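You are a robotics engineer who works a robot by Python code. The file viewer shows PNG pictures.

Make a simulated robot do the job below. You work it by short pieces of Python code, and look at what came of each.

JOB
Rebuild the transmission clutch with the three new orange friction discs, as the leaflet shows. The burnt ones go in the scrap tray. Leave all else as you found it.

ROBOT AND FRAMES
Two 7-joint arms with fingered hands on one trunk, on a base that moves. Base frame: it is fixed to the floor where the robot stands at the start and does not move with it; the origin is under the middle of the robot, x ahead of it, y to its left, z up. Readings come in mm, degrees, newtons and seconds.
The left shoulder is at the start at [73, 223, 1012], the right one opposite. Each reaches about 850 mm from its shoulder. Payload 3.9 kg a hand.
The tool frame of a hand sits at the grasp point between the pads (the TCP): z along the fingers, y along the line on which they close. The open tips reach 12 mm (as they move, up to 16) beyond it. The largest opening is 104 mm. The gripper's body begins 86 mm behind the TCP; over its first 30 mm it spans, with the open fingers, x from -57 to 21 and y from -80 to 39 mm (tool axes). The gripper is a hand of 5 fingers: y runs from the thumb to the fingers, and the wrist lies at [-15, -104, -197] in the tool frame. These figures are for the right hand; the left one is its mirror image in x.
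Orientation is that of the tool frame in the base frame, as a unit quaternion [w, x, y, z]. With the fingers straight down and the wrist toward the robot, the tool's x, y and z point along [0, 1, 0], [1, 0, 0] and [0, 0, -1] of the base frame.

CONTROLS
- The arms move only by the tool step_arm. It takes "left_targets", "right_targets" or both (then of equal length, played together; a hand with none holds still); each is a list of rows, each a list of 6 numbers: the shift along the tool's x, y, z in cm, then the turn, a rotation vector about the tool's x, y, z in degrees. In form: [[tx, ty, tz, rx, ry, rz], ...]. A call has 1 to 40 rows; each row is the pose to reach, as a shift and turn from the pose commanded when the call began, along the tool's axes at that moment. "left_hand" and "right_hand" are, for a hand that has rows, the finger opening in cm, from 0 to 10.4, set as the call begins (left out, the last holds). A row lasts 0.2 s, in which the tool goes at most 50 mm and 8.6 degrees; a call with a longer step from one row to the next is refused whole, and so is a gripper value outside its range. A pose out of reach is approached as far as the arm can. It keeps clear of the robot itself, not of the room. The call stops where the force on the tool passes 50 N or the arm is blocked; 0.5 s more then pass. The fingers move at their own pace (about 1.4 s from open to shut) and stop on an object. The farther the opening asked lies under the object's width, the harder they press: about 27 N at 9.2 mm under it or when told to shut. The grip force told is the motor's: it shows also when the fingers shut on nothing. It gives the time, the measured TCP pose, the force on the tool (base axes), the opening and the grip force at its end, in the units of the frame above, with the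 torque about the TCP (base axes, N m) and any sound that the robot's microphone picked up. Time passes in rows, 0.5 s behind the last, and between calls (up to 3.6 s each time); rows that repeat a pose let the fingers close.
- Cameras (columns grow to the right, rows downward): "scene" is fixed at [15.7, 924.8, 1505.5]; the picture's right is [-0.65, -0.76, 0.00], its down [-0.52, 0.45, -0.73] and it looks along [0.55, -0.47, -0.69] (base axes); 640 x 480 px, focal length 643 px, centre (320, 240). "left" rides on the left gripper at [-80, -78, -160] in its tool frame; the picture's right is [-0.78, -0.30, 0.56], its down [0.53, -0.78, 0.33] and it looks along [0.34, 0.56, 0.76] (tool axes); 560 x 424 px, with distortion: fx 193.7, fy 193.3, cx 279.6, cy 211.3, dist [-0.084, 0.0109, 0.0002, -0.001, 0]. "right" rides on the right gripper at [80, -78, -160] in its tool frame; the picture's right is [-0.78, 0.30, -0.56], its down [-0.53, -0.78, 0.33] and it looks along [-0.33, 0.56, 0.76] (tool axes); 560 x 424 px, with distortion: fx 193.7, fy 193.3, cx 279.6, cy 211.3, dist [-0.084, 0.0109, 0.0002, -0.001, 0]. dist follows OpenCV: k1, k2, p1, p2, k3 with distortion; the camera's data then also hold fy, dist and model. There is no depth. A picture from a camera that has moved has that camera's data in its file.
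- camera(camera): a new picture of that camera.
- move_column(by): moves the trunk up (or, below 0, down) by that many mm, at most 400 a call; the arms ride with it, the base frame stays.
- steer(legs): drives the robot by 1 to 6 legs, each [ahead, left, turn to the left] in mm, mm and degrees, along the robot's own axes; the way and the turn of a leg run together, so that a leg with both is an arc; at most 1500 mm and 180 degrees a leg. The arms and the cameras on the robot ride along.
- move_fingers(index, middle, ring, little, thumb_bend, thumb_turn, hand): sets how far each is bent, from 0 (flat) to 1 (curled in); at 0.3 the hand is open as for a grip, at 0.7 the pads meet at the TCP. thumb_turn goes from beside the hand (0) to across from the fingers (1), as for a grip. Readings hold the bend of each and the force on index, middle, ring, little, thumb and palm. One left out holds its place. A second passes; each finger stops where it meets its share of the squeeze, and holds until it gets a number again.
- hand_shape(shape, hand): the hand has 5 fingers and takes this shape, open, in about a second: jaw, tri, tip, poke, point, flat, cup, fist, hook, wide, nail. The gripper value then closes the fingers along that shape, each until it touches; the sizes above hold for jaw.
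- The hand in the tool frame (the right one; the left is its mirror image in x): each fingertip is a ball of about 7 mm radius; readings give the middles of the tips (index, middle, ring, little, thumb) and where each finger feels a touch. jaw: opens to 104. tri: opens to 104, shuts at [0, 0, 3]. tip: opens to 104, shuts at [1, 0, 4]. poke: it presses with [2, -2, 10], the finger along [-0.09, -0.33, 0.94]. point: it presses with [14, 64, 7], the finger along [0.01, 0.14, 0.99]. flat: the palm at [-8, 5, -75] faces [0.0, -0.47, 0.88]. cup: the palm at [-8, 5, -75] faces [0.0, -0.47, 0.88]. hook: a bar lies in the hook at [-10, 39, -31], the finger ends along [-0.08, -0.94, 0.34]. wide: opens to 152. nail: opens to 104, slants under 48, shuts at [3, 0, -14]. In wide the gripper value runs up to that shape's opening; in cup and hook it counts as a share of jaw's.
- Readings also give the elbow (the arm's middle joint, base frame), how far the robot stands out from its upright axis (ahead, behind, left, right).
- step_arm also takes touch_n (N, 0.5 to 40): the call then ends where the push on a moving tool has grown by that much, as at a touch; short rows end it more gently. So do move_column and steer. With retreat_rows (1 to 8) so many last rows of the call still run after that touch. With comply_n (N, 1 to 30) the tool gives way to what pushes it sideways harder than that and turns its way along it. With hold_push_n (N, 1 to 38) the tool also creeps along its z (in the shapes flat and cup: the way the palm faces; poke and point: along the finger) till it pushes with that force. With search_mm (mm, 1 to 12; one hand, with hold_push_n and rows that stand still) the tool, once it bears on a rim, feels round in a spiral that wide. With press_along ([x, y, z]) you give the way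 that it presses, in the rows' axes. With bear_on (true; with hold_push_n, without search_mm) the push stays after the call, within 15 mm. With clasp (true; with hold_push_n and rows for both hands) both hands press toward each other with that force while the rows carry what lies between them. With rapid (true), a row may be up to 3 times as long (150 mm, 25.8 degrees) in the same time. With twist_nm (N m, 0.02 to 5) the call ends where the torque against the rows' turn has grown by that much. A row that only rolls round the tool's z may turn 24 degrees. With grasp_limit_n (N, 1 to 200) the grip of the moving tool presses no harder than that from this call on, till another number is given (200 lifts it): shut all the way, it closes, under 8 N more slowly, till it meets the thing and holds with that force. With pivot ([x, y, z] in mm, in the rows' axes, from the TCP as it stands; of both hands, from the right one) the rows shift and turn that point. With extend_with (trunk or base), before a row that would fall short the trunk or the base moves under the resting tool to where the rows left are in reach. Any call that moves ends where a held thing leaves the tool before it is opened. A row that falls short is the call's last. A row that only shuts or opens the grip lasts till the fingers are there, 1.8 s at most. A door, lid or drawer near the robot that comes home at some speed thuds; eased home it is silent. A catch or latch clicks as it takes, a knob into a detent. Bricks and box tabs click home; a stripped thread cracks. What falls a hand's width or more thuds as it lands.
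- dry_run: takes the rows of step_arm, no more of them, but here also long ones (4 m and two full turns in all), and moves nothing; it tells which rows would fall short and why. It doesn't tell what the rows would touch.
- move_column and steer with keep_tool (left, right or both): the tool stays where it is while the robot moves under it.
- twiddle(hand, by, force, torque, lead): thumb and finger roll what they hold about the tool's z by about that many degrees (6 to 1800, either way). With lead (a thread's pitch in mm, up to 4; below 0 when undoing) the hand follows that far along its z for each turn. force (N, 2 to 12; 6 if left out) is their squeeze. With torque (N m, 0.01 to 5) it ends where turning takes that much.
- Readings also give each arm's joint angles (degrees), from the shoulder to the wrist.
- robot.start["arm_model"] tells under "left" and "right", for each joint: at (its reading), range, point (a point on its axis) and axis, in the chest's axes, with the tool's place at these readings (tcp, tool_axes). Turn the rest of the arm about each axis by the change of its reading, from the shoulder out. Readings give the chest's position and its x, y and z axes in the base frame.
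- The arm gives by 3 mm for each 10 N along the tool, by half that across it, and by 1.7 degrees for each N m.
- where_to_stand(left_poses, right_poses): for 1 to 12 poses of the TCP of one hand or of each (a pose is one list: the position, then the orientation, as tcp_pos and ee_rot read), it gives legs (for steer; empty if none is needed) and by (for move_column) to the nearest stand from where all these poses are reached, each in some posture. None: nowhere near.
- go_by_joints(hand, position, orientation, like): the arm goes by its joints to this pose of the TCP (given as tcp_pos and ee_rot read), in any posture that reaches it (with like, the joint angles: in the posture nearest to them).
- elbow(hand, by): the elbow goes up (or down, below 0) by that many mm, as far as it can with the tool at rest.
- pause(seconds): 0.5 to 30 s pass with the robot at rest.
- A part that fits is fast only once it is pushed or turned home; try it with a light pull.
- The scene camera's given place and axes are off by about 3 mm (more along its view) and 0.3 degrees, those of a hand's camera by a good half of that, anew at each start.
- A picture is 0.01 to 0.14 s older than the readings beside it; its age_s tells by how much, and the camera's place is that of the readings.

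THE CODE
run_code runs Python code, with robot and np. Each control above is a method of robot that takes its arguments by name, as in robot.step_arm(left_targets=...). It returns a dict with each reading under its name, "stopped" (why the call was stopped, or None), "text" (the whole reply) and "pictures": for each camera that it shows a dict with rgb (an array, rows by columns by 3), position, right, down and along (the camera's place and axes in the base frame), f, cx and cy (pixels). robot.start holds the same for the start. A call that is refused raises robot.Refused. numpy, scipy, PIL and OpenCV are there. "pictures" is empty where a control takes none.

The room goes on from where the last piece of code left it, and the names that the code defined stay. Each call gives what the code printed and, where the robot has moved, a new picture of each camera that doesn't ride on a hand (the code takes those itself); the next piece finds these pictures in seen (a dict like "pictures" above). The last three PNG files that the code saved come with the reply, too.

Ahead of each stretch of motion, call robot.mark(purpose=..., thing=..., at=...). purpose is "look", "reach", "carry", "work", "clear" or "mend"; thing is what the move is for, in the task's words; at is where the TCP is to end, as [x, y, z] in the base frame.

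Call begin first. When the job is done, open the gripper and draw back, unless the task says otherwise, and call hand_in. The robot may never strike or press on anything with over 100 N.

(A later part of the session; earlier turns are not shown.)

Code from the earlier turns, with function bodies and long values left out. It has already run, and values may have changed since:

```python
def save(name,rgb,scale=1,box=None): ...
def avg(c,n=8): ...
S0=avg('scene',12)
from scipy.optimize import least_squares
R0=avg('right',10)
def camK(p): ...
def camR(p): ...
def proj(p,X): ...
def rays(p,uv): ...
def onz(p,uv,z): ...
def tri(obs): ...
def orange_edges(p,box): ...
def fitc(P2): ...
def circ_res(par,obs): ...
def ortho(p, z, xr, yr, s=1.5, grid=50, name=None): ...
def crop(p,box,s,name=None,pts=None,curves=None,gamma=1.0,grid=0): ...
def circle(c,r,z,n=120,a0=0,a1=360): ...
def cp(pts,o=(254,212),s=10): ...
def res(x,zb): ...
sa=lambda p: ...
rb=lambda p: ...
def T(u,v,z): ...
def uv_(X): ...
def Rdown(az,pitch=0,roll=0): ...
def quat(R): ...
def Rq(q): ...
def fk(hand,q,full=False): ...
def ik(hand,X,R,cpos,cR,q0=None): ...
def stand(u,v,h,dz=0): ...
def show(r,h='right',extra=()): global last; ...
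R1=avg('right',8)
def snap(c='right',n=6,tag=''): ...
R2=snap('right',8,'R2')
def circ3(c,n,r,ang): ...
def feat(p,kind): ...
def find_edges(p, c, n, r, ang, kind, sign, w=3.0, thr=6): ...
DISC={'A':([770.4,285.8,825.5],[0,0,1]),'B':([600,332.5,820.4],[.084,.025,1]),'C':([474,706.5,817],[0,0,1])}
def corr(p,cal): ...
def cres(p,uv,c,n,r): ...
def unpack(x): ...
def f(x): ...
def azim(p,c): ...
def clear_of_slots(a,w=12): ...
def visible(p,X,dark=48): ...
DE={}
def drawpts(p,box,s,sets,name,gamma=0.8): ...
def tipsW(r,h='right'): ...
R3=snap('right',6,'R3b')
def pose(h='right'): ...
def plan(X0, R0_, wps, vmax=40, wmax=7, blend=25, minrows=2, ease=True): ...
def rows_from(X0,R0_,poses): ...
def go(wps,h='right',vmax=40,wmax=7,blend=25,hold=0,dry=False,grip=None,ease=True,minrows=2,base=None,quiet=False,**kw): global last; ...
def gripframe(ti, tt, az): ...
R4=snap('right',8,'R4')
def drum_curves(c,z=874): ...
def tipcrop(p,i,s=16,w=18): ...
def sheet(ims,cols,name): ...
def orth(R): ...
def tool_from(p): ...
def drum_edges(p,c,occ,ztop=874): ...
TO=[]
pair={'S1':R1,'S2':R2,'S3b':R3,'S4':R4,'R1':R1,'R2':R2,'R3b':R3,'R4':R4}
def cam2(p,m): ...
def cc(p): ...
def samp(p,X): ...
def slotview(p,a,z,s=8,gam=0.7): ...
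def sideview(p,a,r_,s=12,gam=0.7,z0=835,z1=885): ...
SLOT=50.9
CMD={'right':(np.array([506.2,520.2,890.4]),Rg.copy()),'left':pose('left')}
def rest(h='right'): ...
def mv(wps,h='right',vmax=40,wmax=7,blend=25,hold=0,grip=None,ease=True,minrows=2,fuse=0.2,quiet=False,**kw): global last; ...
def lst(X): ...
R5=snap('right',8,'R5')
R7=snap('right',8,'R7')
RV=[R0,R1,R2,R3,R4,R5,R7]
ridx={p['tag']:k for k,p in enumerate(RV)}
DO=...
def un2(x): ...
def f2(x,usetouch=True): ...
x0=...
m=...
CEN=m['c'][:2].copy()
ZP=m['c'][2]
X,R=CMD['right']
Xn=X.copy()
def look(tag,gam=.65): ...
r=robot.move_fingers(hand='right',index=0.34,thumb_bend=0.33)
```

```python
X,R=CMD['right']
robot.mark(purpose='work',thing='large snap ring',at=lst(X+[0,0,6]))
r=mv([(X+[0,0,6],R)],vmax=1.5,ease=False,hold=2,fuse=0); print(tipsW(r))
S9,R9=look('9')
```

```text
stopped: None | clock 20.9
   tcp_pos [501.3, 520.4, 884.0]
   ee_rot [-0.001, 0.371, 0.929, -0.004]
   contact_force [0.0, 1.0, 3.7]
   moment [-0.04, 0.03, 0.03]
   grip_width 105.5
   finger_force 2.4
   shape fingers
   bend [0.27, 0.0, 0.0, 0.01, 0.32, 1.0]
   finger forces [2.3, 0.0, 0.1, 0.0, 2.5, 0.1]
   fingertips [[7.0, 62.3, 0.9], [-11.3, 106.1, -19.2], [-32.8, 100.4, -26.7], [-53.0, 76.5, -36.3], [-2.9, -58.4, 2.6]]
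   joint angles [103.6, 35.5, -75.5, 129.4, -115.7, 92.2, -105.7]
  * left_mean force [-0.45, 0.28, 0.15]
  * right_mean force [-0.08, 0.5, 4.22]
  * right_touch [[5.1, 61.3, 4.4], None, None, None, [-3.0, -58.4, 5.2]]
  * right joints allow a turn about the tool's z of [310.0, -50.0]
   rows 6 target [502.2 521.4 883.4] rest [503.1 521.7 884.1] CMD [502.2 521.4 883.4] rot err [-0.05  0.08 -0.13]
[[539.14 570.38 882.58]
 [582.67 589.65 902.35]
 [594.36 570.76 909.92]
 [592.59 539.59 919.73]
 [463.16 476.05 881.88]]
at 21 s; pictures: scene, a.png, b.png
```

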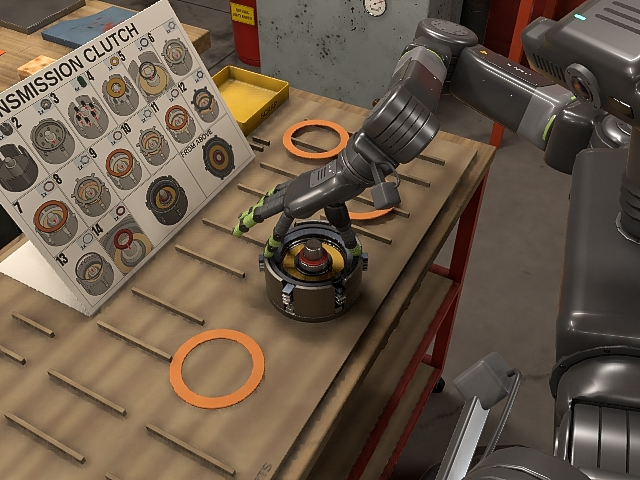

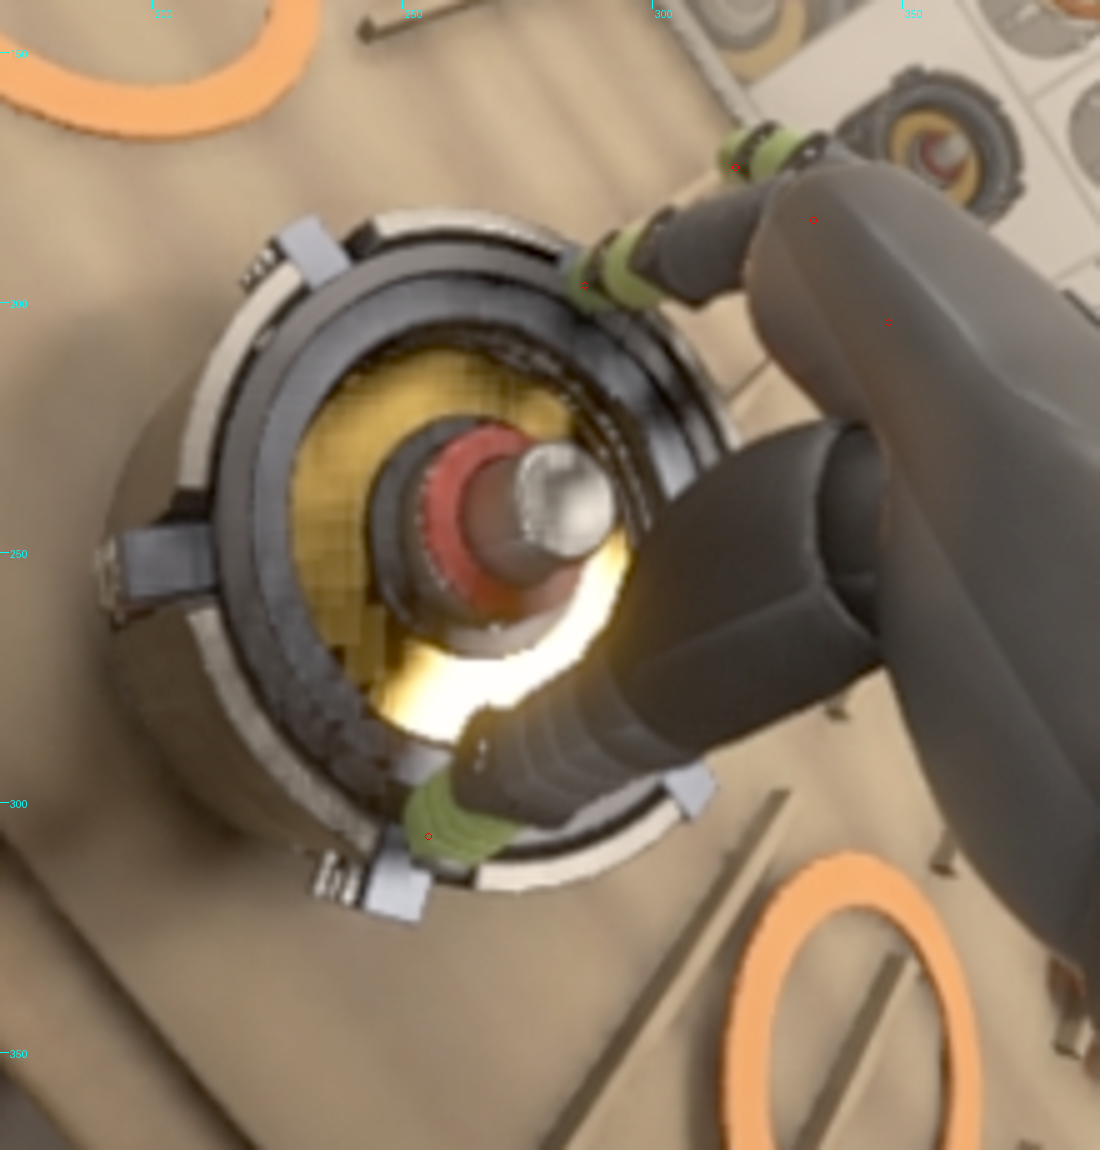

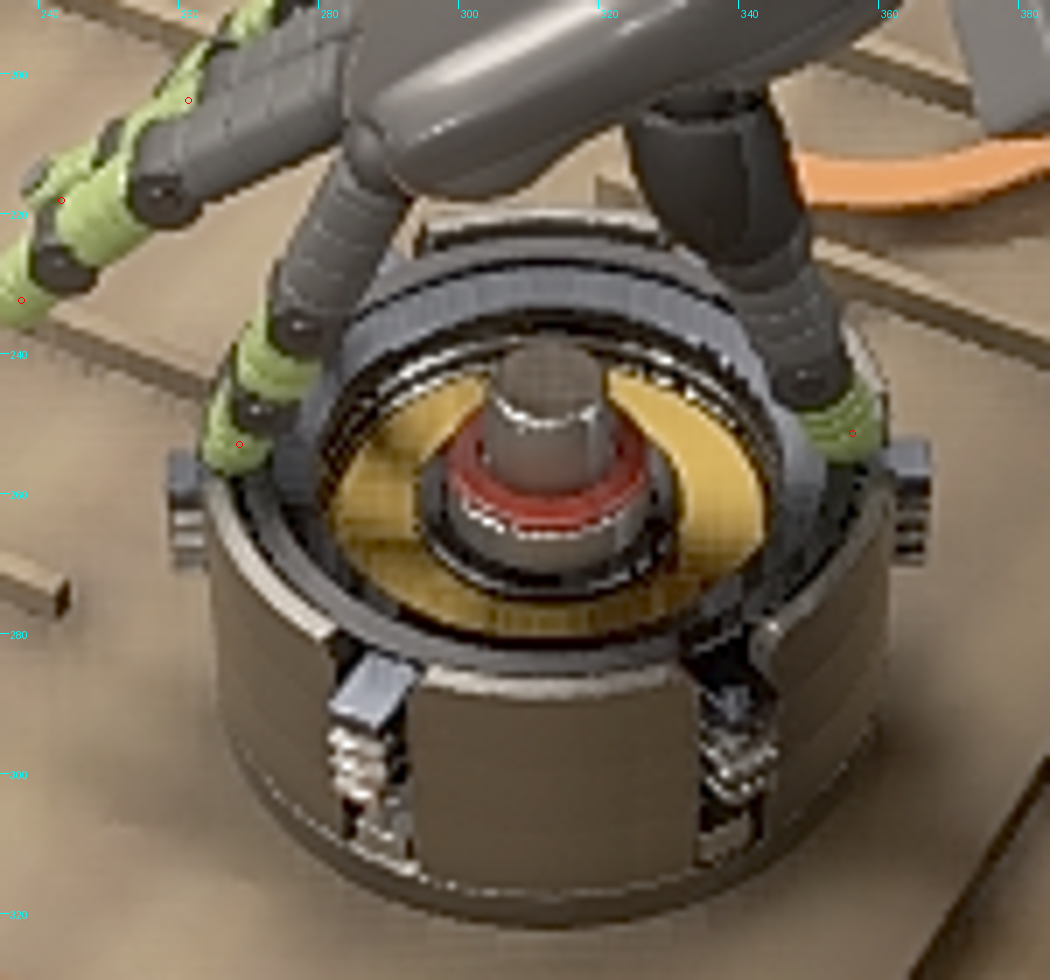

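```python
def er(a): return np.array([np.cos(np.radians(a)),np.sin(np.radians(a)),0.])
C3=np.r_[CEN,0]
RD=Rdown(SLOT)
X,R=CMD['right']
Xn=C3-58.7*er(SLOT)+[0,0,925]
robot.mark(purpose='mend',thing='large snap ring',at=lst(Xn))
r=mv([(X+[0,0,30],R),(Xn,RD)],vmax=25,blend=15,quiet=True)
r=robot.hand_shape(shape='nail',hand='right'); show(r)
Xn2=Xn-[0,0,18]
r=mv([(Xn2,RD)],vmax=3,ease=False,grip=1.8,hold=1,grasp_limit_n=8); print(tipsW(r))
S10=snap('scene',8,'S10'); R10=snap('right',8,'R10')
crop(cc(R10),(170,120,390,350),5,'a.png',grid=50,pts=[(tipsW(last),'red')],gamma=.65)
crop(cc(S10),(280,170,420,310),8,'b.png',gamma=.6,grid=20,pts=[(tipsW(last),'red')]);
```

```text
stopped: None | clock 22.8
   tcp_pos [501.5, 520.0, 894.8]
   ee_rot [-0.001, 0.371, 0.929, -0.004]
   contact_force [-0.4, 0.3, -0.8]
   moment [0.01, -0.02, -0.02]
   grip_width 97.0
   finger_force 0.1
   shape nail
   bend [0.31, 0.92, 0.95, 0.95, 0.33, 0.97]
   finger forces [0.1, 0.0, 0.0, 0.1, 0.0, 0.1]
   fingertips [[0.5, 57.8, 2.1], [-9.5, -4.6, -45.0], [-25.0, -7.4, -54.9], [-36.2, -8.5, -59.7], [0.9, -60.1, 1.5]]
   joint angles [104.8, 35.3, -74.4, 128.9, -114.0, 92.9, -106.1]
stopped: None | clock 27.4
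   tcp_pos [463.5, 477.6, 906.7]
   ee_rot [0.002, 0.336, 0.942, -0.001]
   contact_force [1.0, 0.1, 0.9]
   moment [-0.01, 0.0, 0.02]
   grip_width 17.3
   finger_force 0.0
   shape nail
   bend [0.72, 0.93, 0.95, 0.96, 0.5, 1.0]
   finger forces [0.0, 0.1, 0.1, 0.0, 0.0, 0.1]
   fingertips [[2.7, 16.0, -12.5], [-8.4, -3.3, -46.5], [-25.0, -7.4, -54.9], [-36.8, -7.7, -60.7], [2.8, -17.5, -15.2]]
   joint angles [106.4, 39.9, -70.1, 139.4, -107.6, 94.6, -104.1]
  * right joints allow a turn about the tool's z of [310.0, -50.0]
   rows 21 target [464.2 477.3 907. ] rest [463.5 477.4 907. ] CMD [464.1 477.4 907. ] rot err [-0.06 -0.04 -0.15]
[[471.5  491.74 919.18]
 [467.77 469.88 953.24]
 [478.   456.23 961.71]
 [486.93 448.55 967.57]
 [450.21 465.87 921.9 ]]
at 27 s; pictures: scene, a.png, b.png
```

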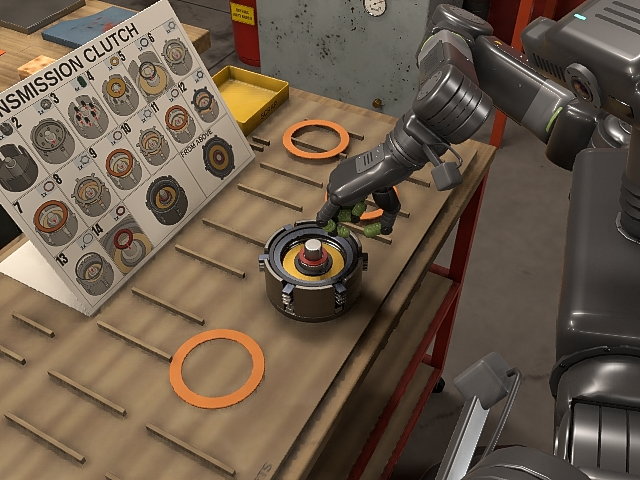

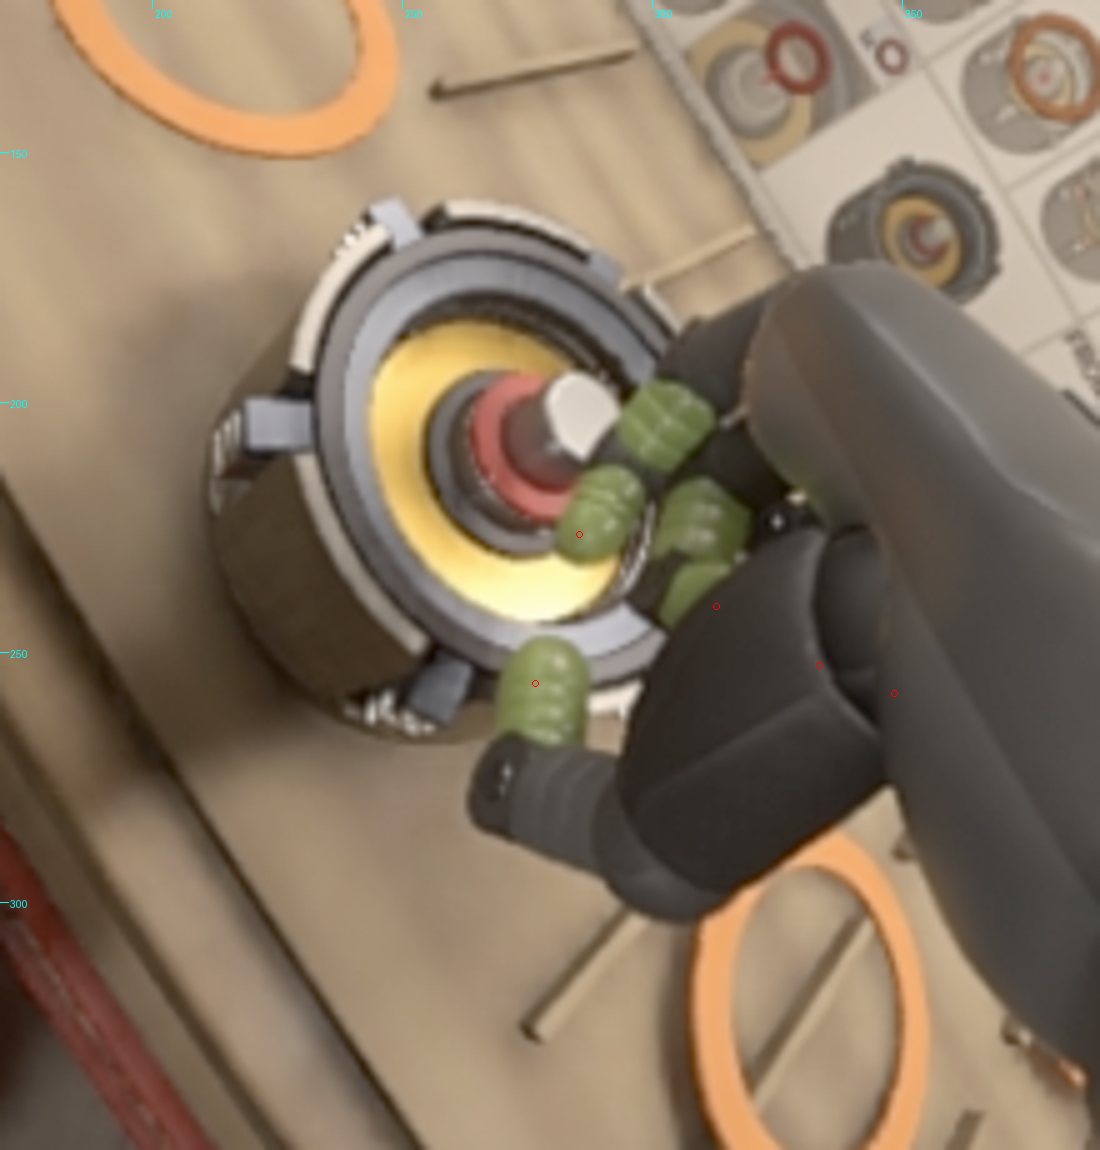

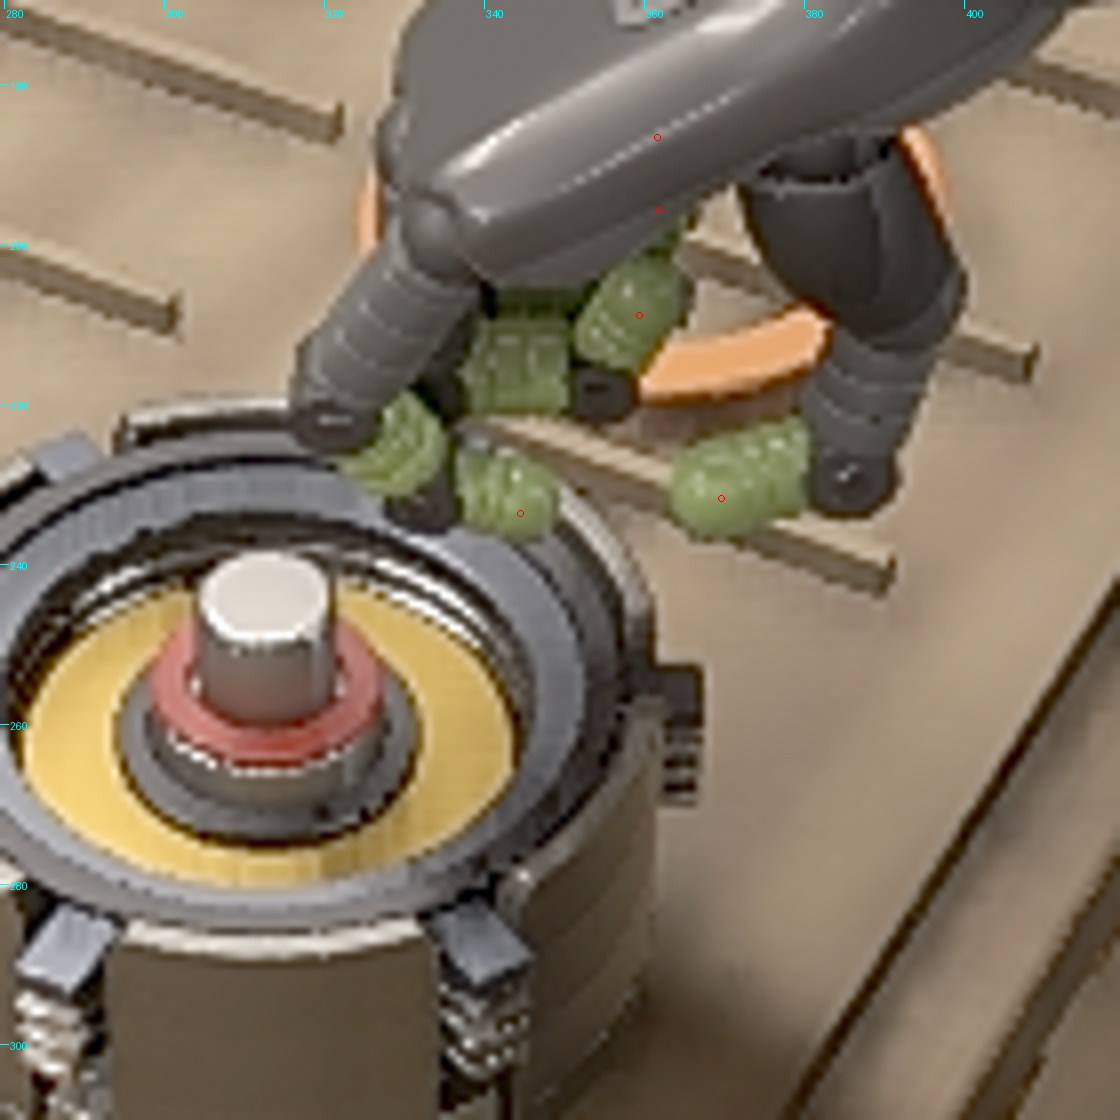

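```python
Mn=np.array([2.7,-0.5,0])
def pinch_at(rad,z,R=None,M=None,c=None,az=None):
    R=RD if R is None else R; M=Mn if M is None else M; c=C3 if c is None else np.r_[c[:2],0]; az=SLOT if az is None else az
    return c-rad*er(az)+[0,0,z]-R@M
robot.mark(purpose='reach',thing='large snap ring',at=lst(pinch_at(59.3,867.5)))
r=mv([(pinch_at(59.3,878),RD)],vmax=10,grip=1.4)
assert not r['stopped']
r=mv([(pinch_at(59.3,863),RD)],vmax=1.5,ease=False,touch_n=3); print(tipsW(r))
def look(tag,gam=.6,sb=(280,190,420,330),rb=(200,150,360,330)):
    S=snap('scene',6,'S'+tag); Rr=snap('right',6,'R'+tag)
    crop(cc(Rr),rb,min(1100/(rb[2]-rb[0]),1100/(rb[3]-rb[1])),'a.png',grid=50,pts=[(tipsW(last),'red')],gamma=gam)
    crop(cc(S),sb,min(1100/(sb[2]-sb[0]),1100/(sb[3]-sb[1])),'b.png',gamma=gam,grid=20,pts=[(tipsW(last),'red')]); return S,Rr
S11,R11=look('11')
```

```text
stopped: None | clock 28.8
   tcp_pos [466.6, 475.7, 877.1]
   ee_rot [0.002, 0.336, 0.942, -0.001]
   contact_force [0.6, -0.3, -0.4]
   moment [0.0, 0.01, -0.01]
   grip_width 14.6
   finger_force 0.1
   shape nail
   bend [0.73, 0.93, 0.95, 0.96, 0.5, 1.0]
   finger forces [0.0, 0.0, 0.0, 0.1, 0.2, 0.0]
   fingertips [[3.4, 15.3, -13.0], [-8.4, -3.3, -46.5], [-25.0, -7.4, -54.9], [-36.3, -7.6, -62.4], [3.5, -15.1, -15.3]]
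   joint angles [102.6, 41.1, -73.2, 141.1, -113.5, 92.9, -103.8]
  * right joints allow a turn about the tool's z of [310.0, -50.0]
   rows 5 target [466.3 475.5 878. ] rest [466.1 475.5 878.5] CMD [466.3 475.6 878. ] rot err [-0.1   0.03 -0.24]
stopped: stopped in row 9 (right hand): the force on the tool changed by as much as was asked; the commanded pose now lies on the row's line, as far along as the tool got | clock 31.1
   tcp_pos [468.0, 474.7, 868.2]
   ee_rot [0.002, 0.337, 0.942, 0.0]
   contact_force [0.2, -1.6, 1.2]
   moment [0.1, -0.04, -0.05]
   grip_width 13.9
   finger_force 0.0
   shape nail
   bend [0.73, 0.93, 0.95, 0.96, 0.5, 1.0]
   finger forces [2.8, 0.0, 0.0, 0.0, 0.0, 0.1]
   fingertips [[2.6, 13.9, -14.1], [-8.4, -3.3, -46.5], [-25.0, -7.4, -54.9], [-36.3, -7.6, -62.4], [3.5, -15.1, -15.3]]
   joint angles [101.2, 41.4, -74.3, 141.7, -115.7, 92.4, -103.5]
  * right_touch [[1.2, 44.8, -28.3], None, None, None, None]
  * right joints allow a turn about the tool's z of [310.0, -50.0]
  * stopped in row 9 (right hand) the force on the tool changed by as much as was asked; the commanded pose now lies on the row's line, as far along as the tool got
   rows 10 target [466.3 475.5 863. ] rest [466.9 475.2 868.1] CMD [466.3 475.5 868.2] rot err [-0.02 -0.23 -0.22]
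[[474.75 487.11 882.31]
 [472.23 466.88 914.73]
 [482.43 453.2  923.18]
 [491.01 445.88 930.73]
 [455.66 465.27 883.47]]
at 31 s; pictures: scene, a.png, b.png
```

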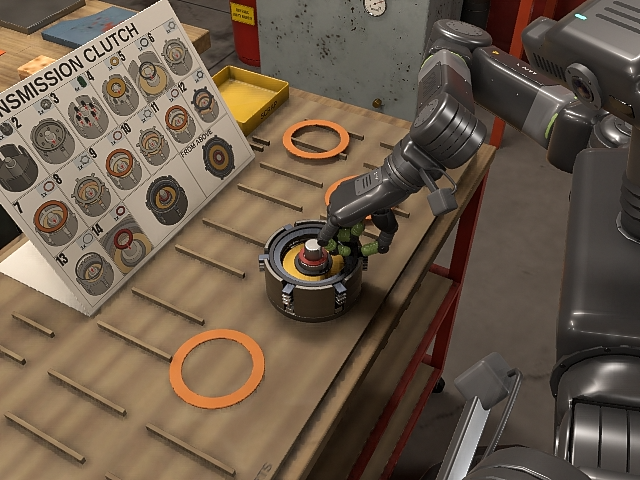

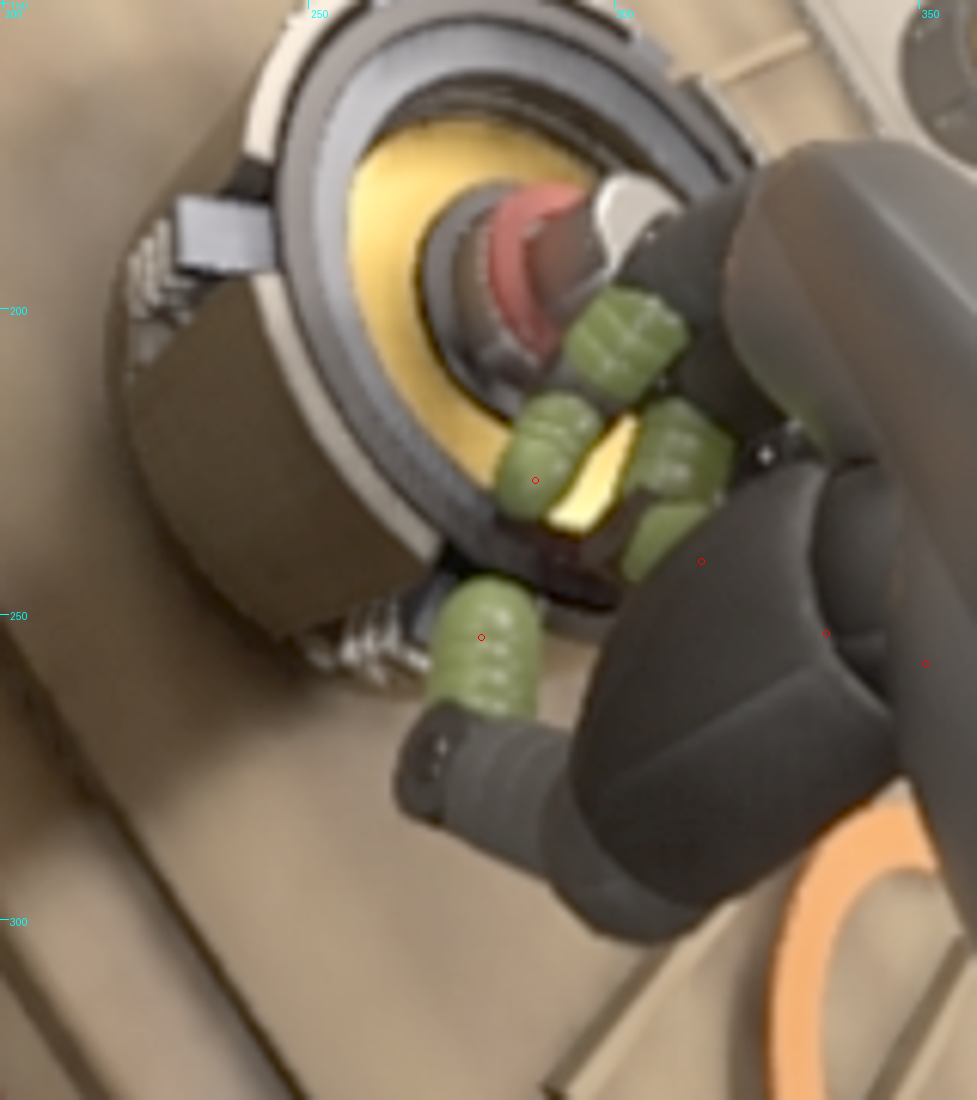

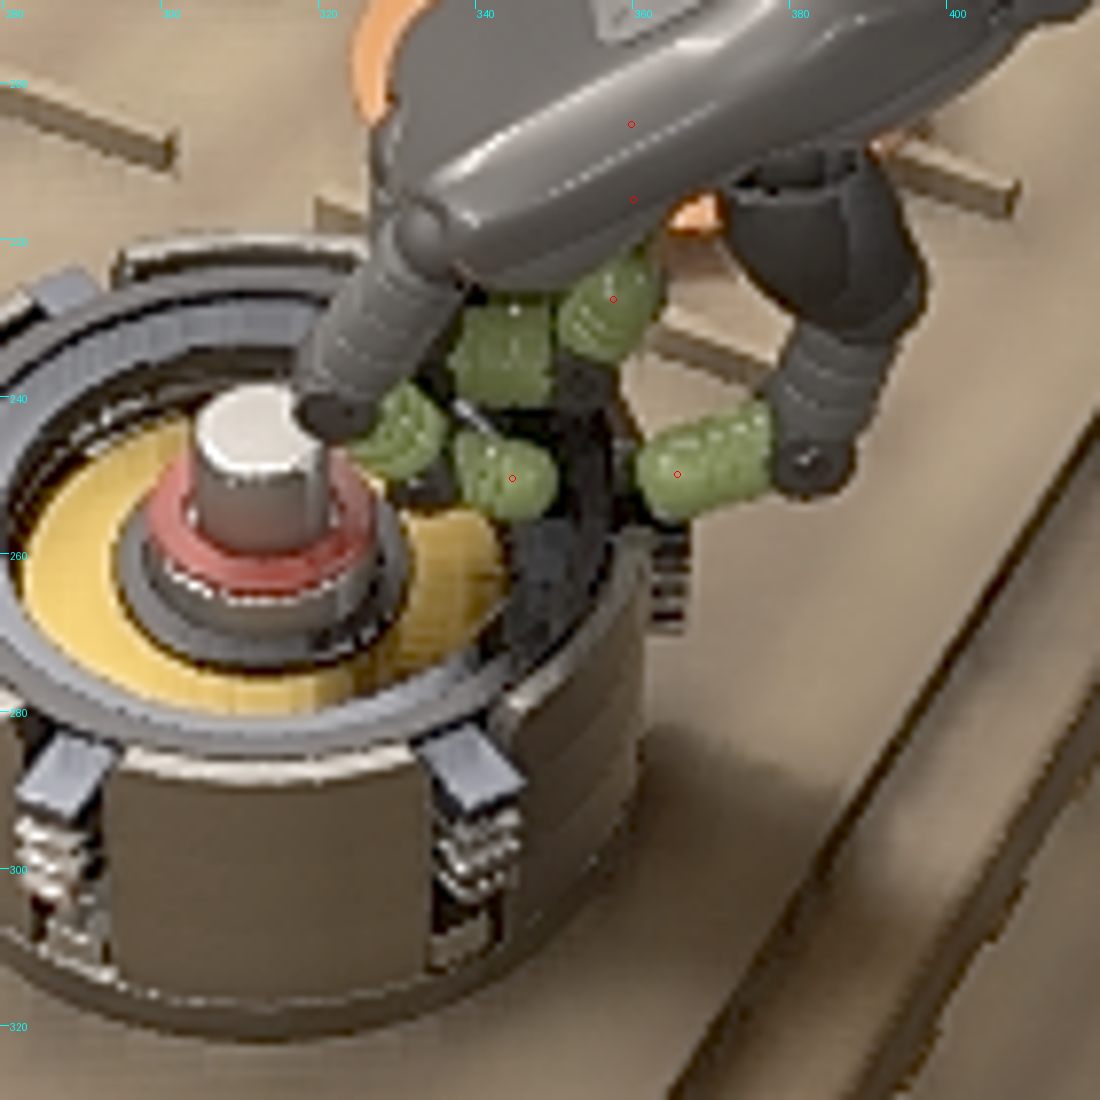

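```python
Mn=np.array([2.5,-0.5,0])
Xn=pinch_at(59.8,868.2)
robot.mark(purpose='reach',thing='large snap ring',at=lst(Xn-[0,0,2]))
r=mv([(Xn,RD)],ease=False,minrows=1,hold=2,grip=0.9,fuse=0,quiet=True); show(r)
r=mv([(Xn,RD)],ease=False,minrows=4,hold_push_n=4); print(tipsW(r))
S12,R12=look('12')
```

```text
stopped: None | clock 32.2
   tcp_pos [467.6, 476.9, 867.8]
   ee_rot [0.002, 0.336, 0.942, -0.002]
   contact_force [-0.7, 0.0, -0.6]
   moment [0.02, -0.01, 0.0]
   grip_width 9.3
   finger_force 0.1
   shape nail
   bend [0.74, 0.93, 0.95, 0.96, 0.5, 1.0]
   finger forces [0.0, 0.0, 0.1, 0.1, 0.0, 0.0]
   fingertips [[3.1, 11.7, -13.1], [-8.4, -3.8, -48.3], [-25.0, -7.4, -54.9], [-36.3, -7.6, -62.4], [3.1, -12.4, -14.4]]
   joint angles [101.3, 41.1, -74.3, 141.5, -115.6, 92.5, -103.5]
  * left_mean force [0.02, -0.12, -0.32]
  * right_mean force [-0.11, 0.48, -0.1]
  * right joints allow a turn about the tool's z of [310.0, -50.0]
stopped: None | clock 33.2
   tcp_pos [464.4, 477.0, 866.5]
   ee_rot [0.002, 0.336, 0.942, 0.002]
   contact_force [-0.5, -0.7, 4.4]
   moment [0.13, -0.09, -0.03]
   grip_width 9.2
   finger_force 0.1
   shape nail
   bend [0.74, 0.93, 0.95, 0.96, 0.5, 1.0]
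   finger forces [5.5, 0.1, 0.0, 0.1, 0.1, 0.0]
   fingertips [[3.7, 11.9, -13.5], [-8.4, -3.8, -48.3], [-25.0, -7.4, -54.9], [-36.3, -7.6, -62.4], [3.1, -12.4, -14.4]]
   joint angles [101.0, 41.2, -74.6, 141.8, -116.3, 92.3, -103.3]
  * left_mean force [0.16, 0.29, 0.32]
  * right_mean force [-0.23, -0.59, 2.32]
  * right_touch [[1.2, 44.1, -29.5], None, None, None, None]
  * right joints allow a turn about the tool's z of [310.0, -50.0]
   rows 4 target [465.8 475.3 868.2] rest [466.6 476.2 867. ] CMD [465.8 475.3 866.8] rot err [ 0.24 -0.31 -0.21]
[[469.   488.52 880.05]
 [468.25 468.62 914.8 ]
 [478.79 455.32 921.42]
 [487.38 447.99 928.95]
 [454.08 469.33 880.83]]
at 33 s; pictures: scene, a.png, b.png
```

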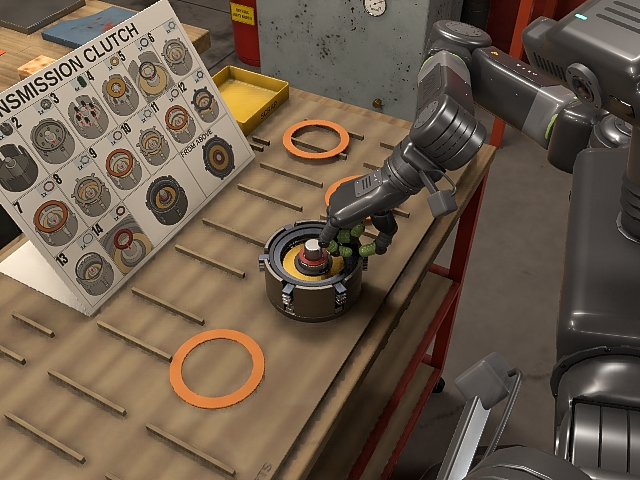

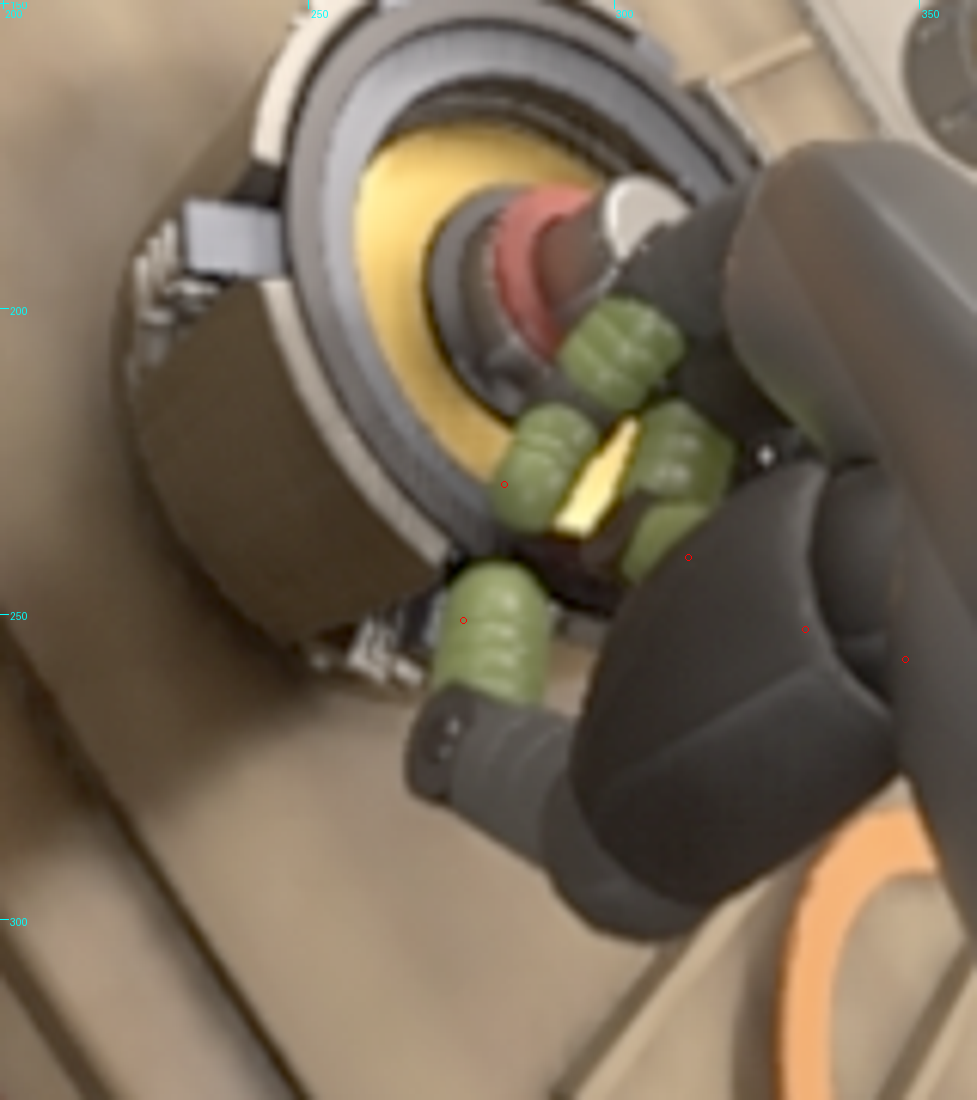

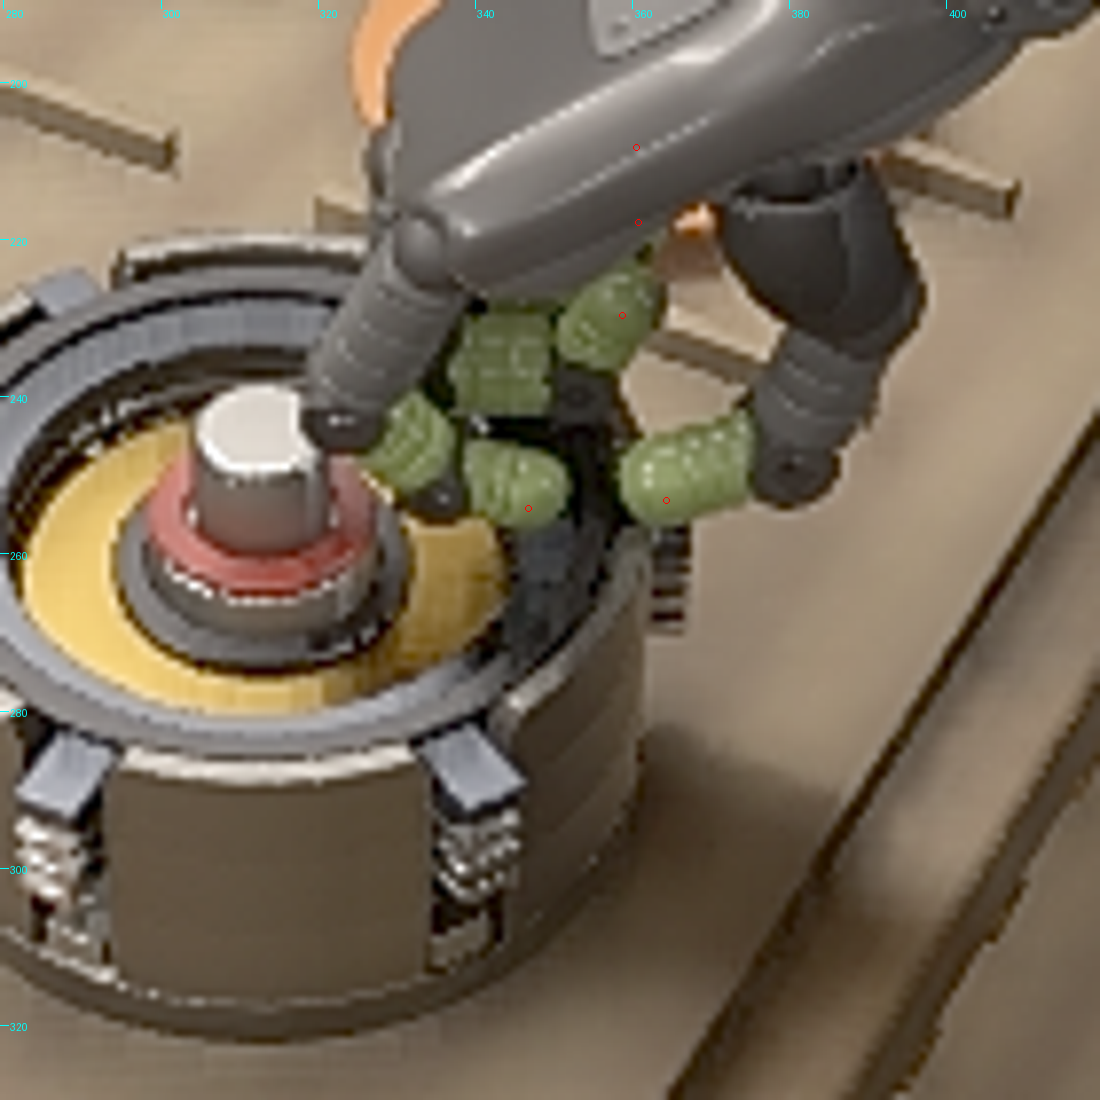

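```python
X,R=CMD['right']
robot.mark(purpose='work',thing='large snap ring',at=lst(X))
Xn=X-0.5*er(SLOT)
r=mv([(Xn,R)],ease=False,minrows=1,hold=3,grip=0.0,hold_push_n=3,grasp_limit_n=14); print(tipsW(r))
S13,R13=look('13')
```

```text
stopped: None | clock 34.8
   tcp_pos [464.7, 477.5, 866.9]
   ee_rot [0.001, 0.335, 0.942, -0.001]
   contact_force [1.4, 1.4, 2.4]
   moment [0.08, -0.01, -0.03]
   grip_width 2.7
   finger_force 12.1
   shape nail
   bend [0.75, 0.98, 0.99, 1.0, 0.5, 1.0]
   finger forces [12.9, 0.0, 0.1, 0.0, 6.2, 0.0]
   fingertips [[3.7, 8.4, -14.7], [-7.5, -3.0, -55.6], [-25.1, -6.0, -62.3], [-36.0, -5.8, -68.7], [3.7, -7.4, -15.8]]
   joint angles [101.1, 41.2, -74.4, 141.6, -116.0, 92.3, -103.4]
  * left_mean force [0.14, -0.08, 0.2]
  * right_mean force [1.16, 2.21, 3.12]
  * right_touch [[2.9, 6.5, -8.4], None, None, None, [1.1, -3.1, -10.4]]
  * right joints allow a turn about the tool's z of [310.0, -50.0]
   rows 4 target [465.5 474.9 866.8] rest [465.4 477.6 867.1] CMD [465.8 475.3 867. ] rot err [ 0.08 -0.14 -0.22]
[[467.12 486.39 881.58]
 [468.55 470.58 922.52]
 [480.3  457.16 929.27]
 [488.87 450.45 935.7 ]
 [457.14 474.14 882.7 ]]
at 35 s; pictures: scene, a.png, b.png
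```

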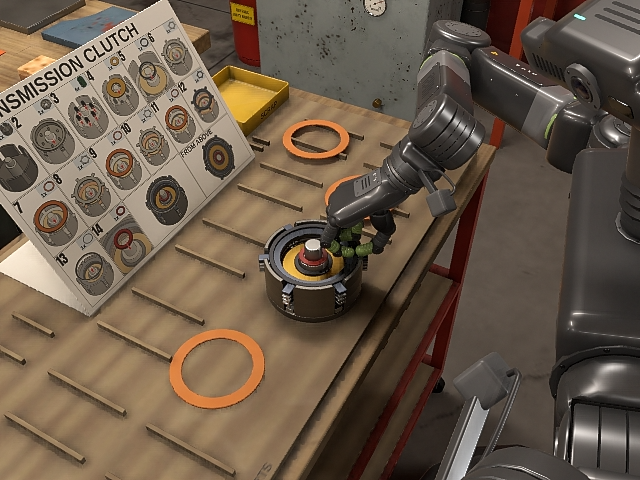

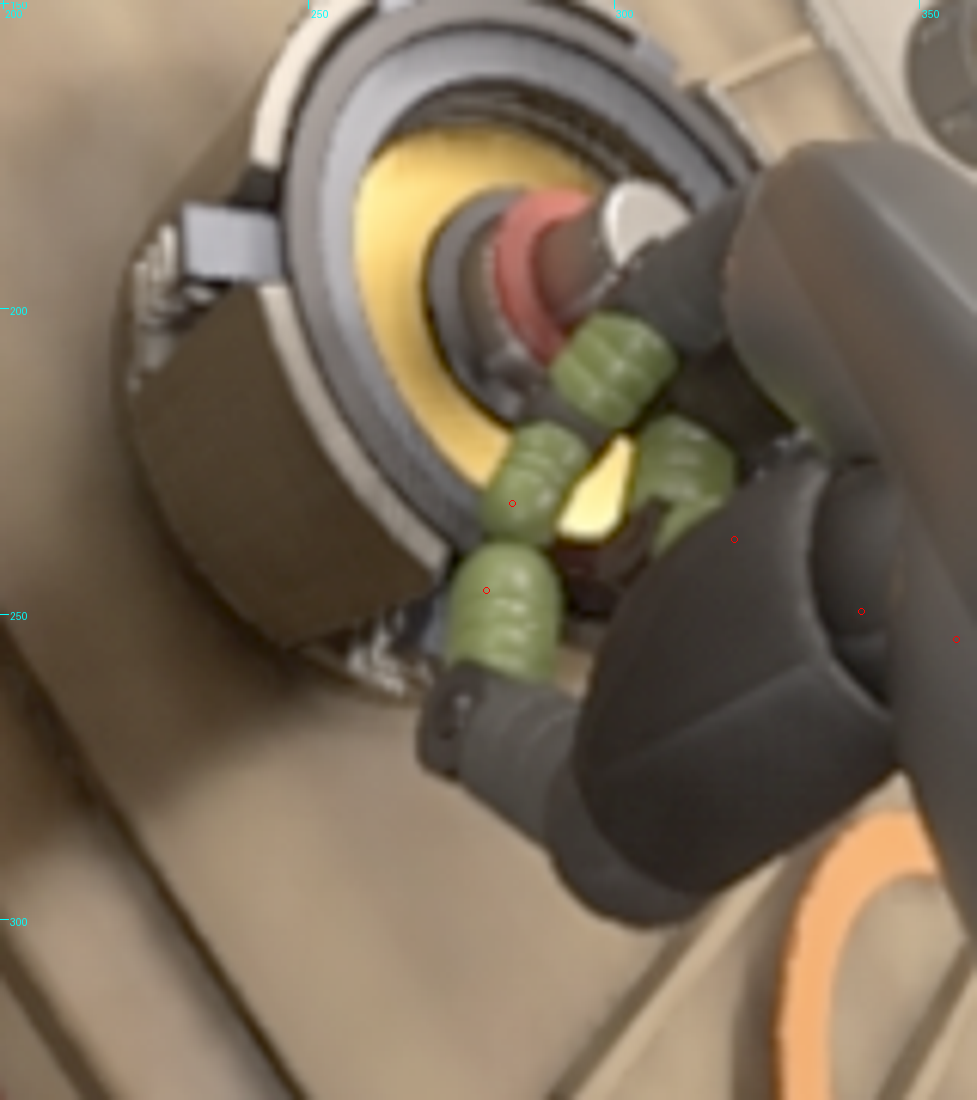

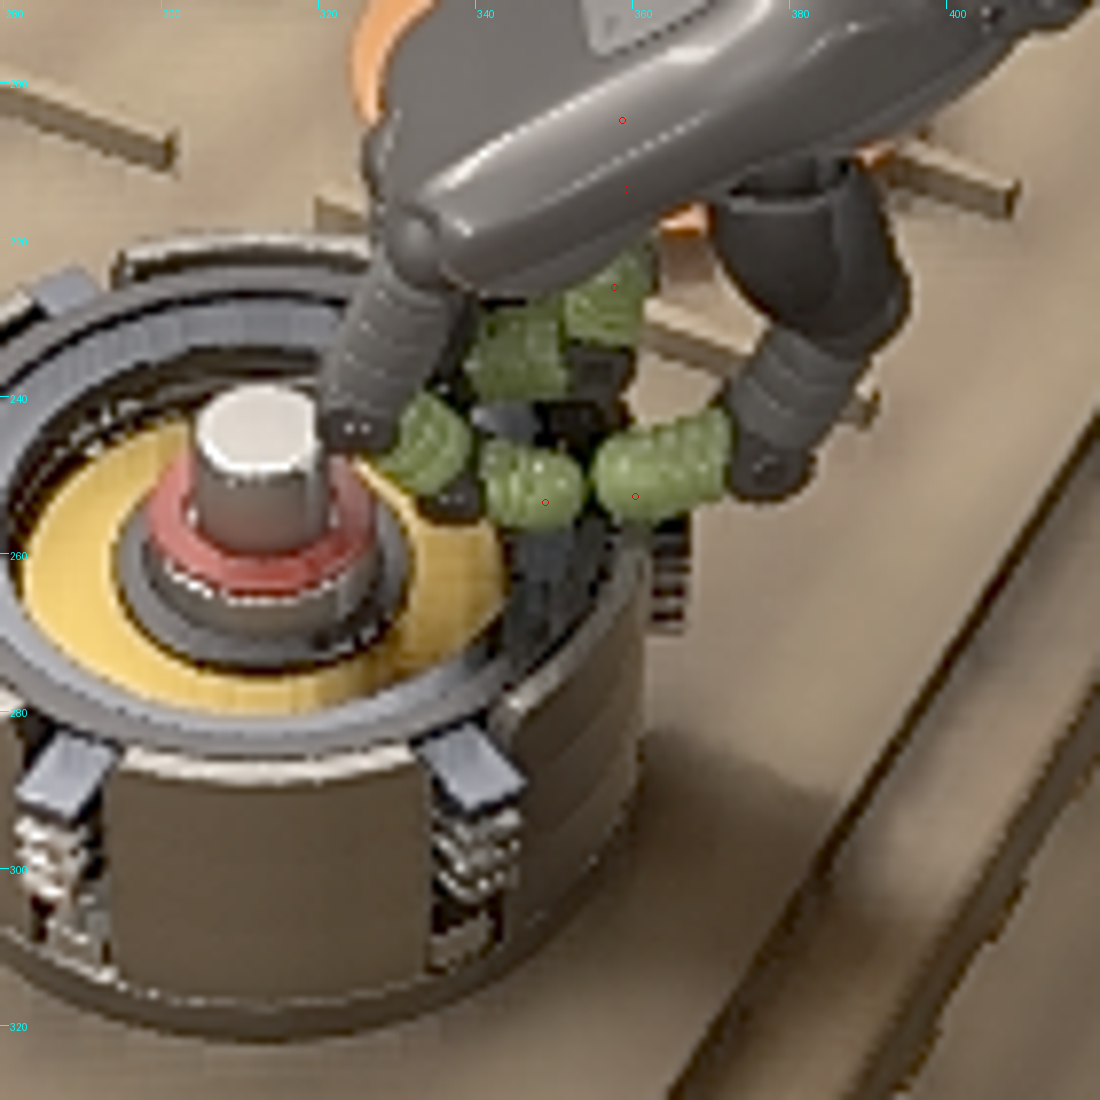

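```python
X,R=CMD['right']
robot.mark(purpose='work',thing='large snap ring',at=lst(X+[0,0,5]))
r=mv([(X+[0,0,4],R)],vmax=1.4,ease=False,hold=2,fuse=0); print(tipsW(r))
S14,R14=look('14',sb=(250,190,400,330))
```

```text
stopped: None | clock 35.9
   tcp_pos [466.9, 477.4, 867.7]
   ee_rot [0.0, 0.336, 0.942, -0.002]
   contact_force [2.9, 1.1, -4.5]
   moment [-0.02, 0.03, 0.01]
   grip_width 0.9
   finger_force 13.6
   shape nail
   bend [0.75, 1.0, 1.0, 1.0, 0.5, 1.0]
   finger forces [14.3, 0.0, 0.1, 0.0, 7.4, 0.1]
   fingertips [[4.2, 7.7, -13.7], [-8.3, -2.8, -58.5], [-24.9, -4.2, -64.9], [-37.1, -5.7, -69.6], [3.7, -7.4, -15.8]]
   joint angles [101.3, 41.0, -74.3, 141.6, -115.4, 92.7, -103.3]
  * left_mean force [0.0, 0.09, 0.14]
  * right_mean force [2.34, 1.69, -3.96]
  * right_touch [[2.3, 4.7, -8.6], None, None, None, [0.0, -1.8, -8.4]]
  * right joints allow a turn about the tool's z of [310.0, -50.0]
   rows 5 target [465.8 475.3 871. ] rest [466.  475.1 868. ] CMD [465.8 475.3 871. ] rot err [-0.14  0.1  -0.23]
[[468.54 486.07 881.37]
 [471.63 470.2  926.22]
 [483.61 458.63 932.65]
 [492.11 449.77 937.37]
 [459.37 474.07 883.52]]
at 36 s; pictures: scene, a.png, b.png
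```

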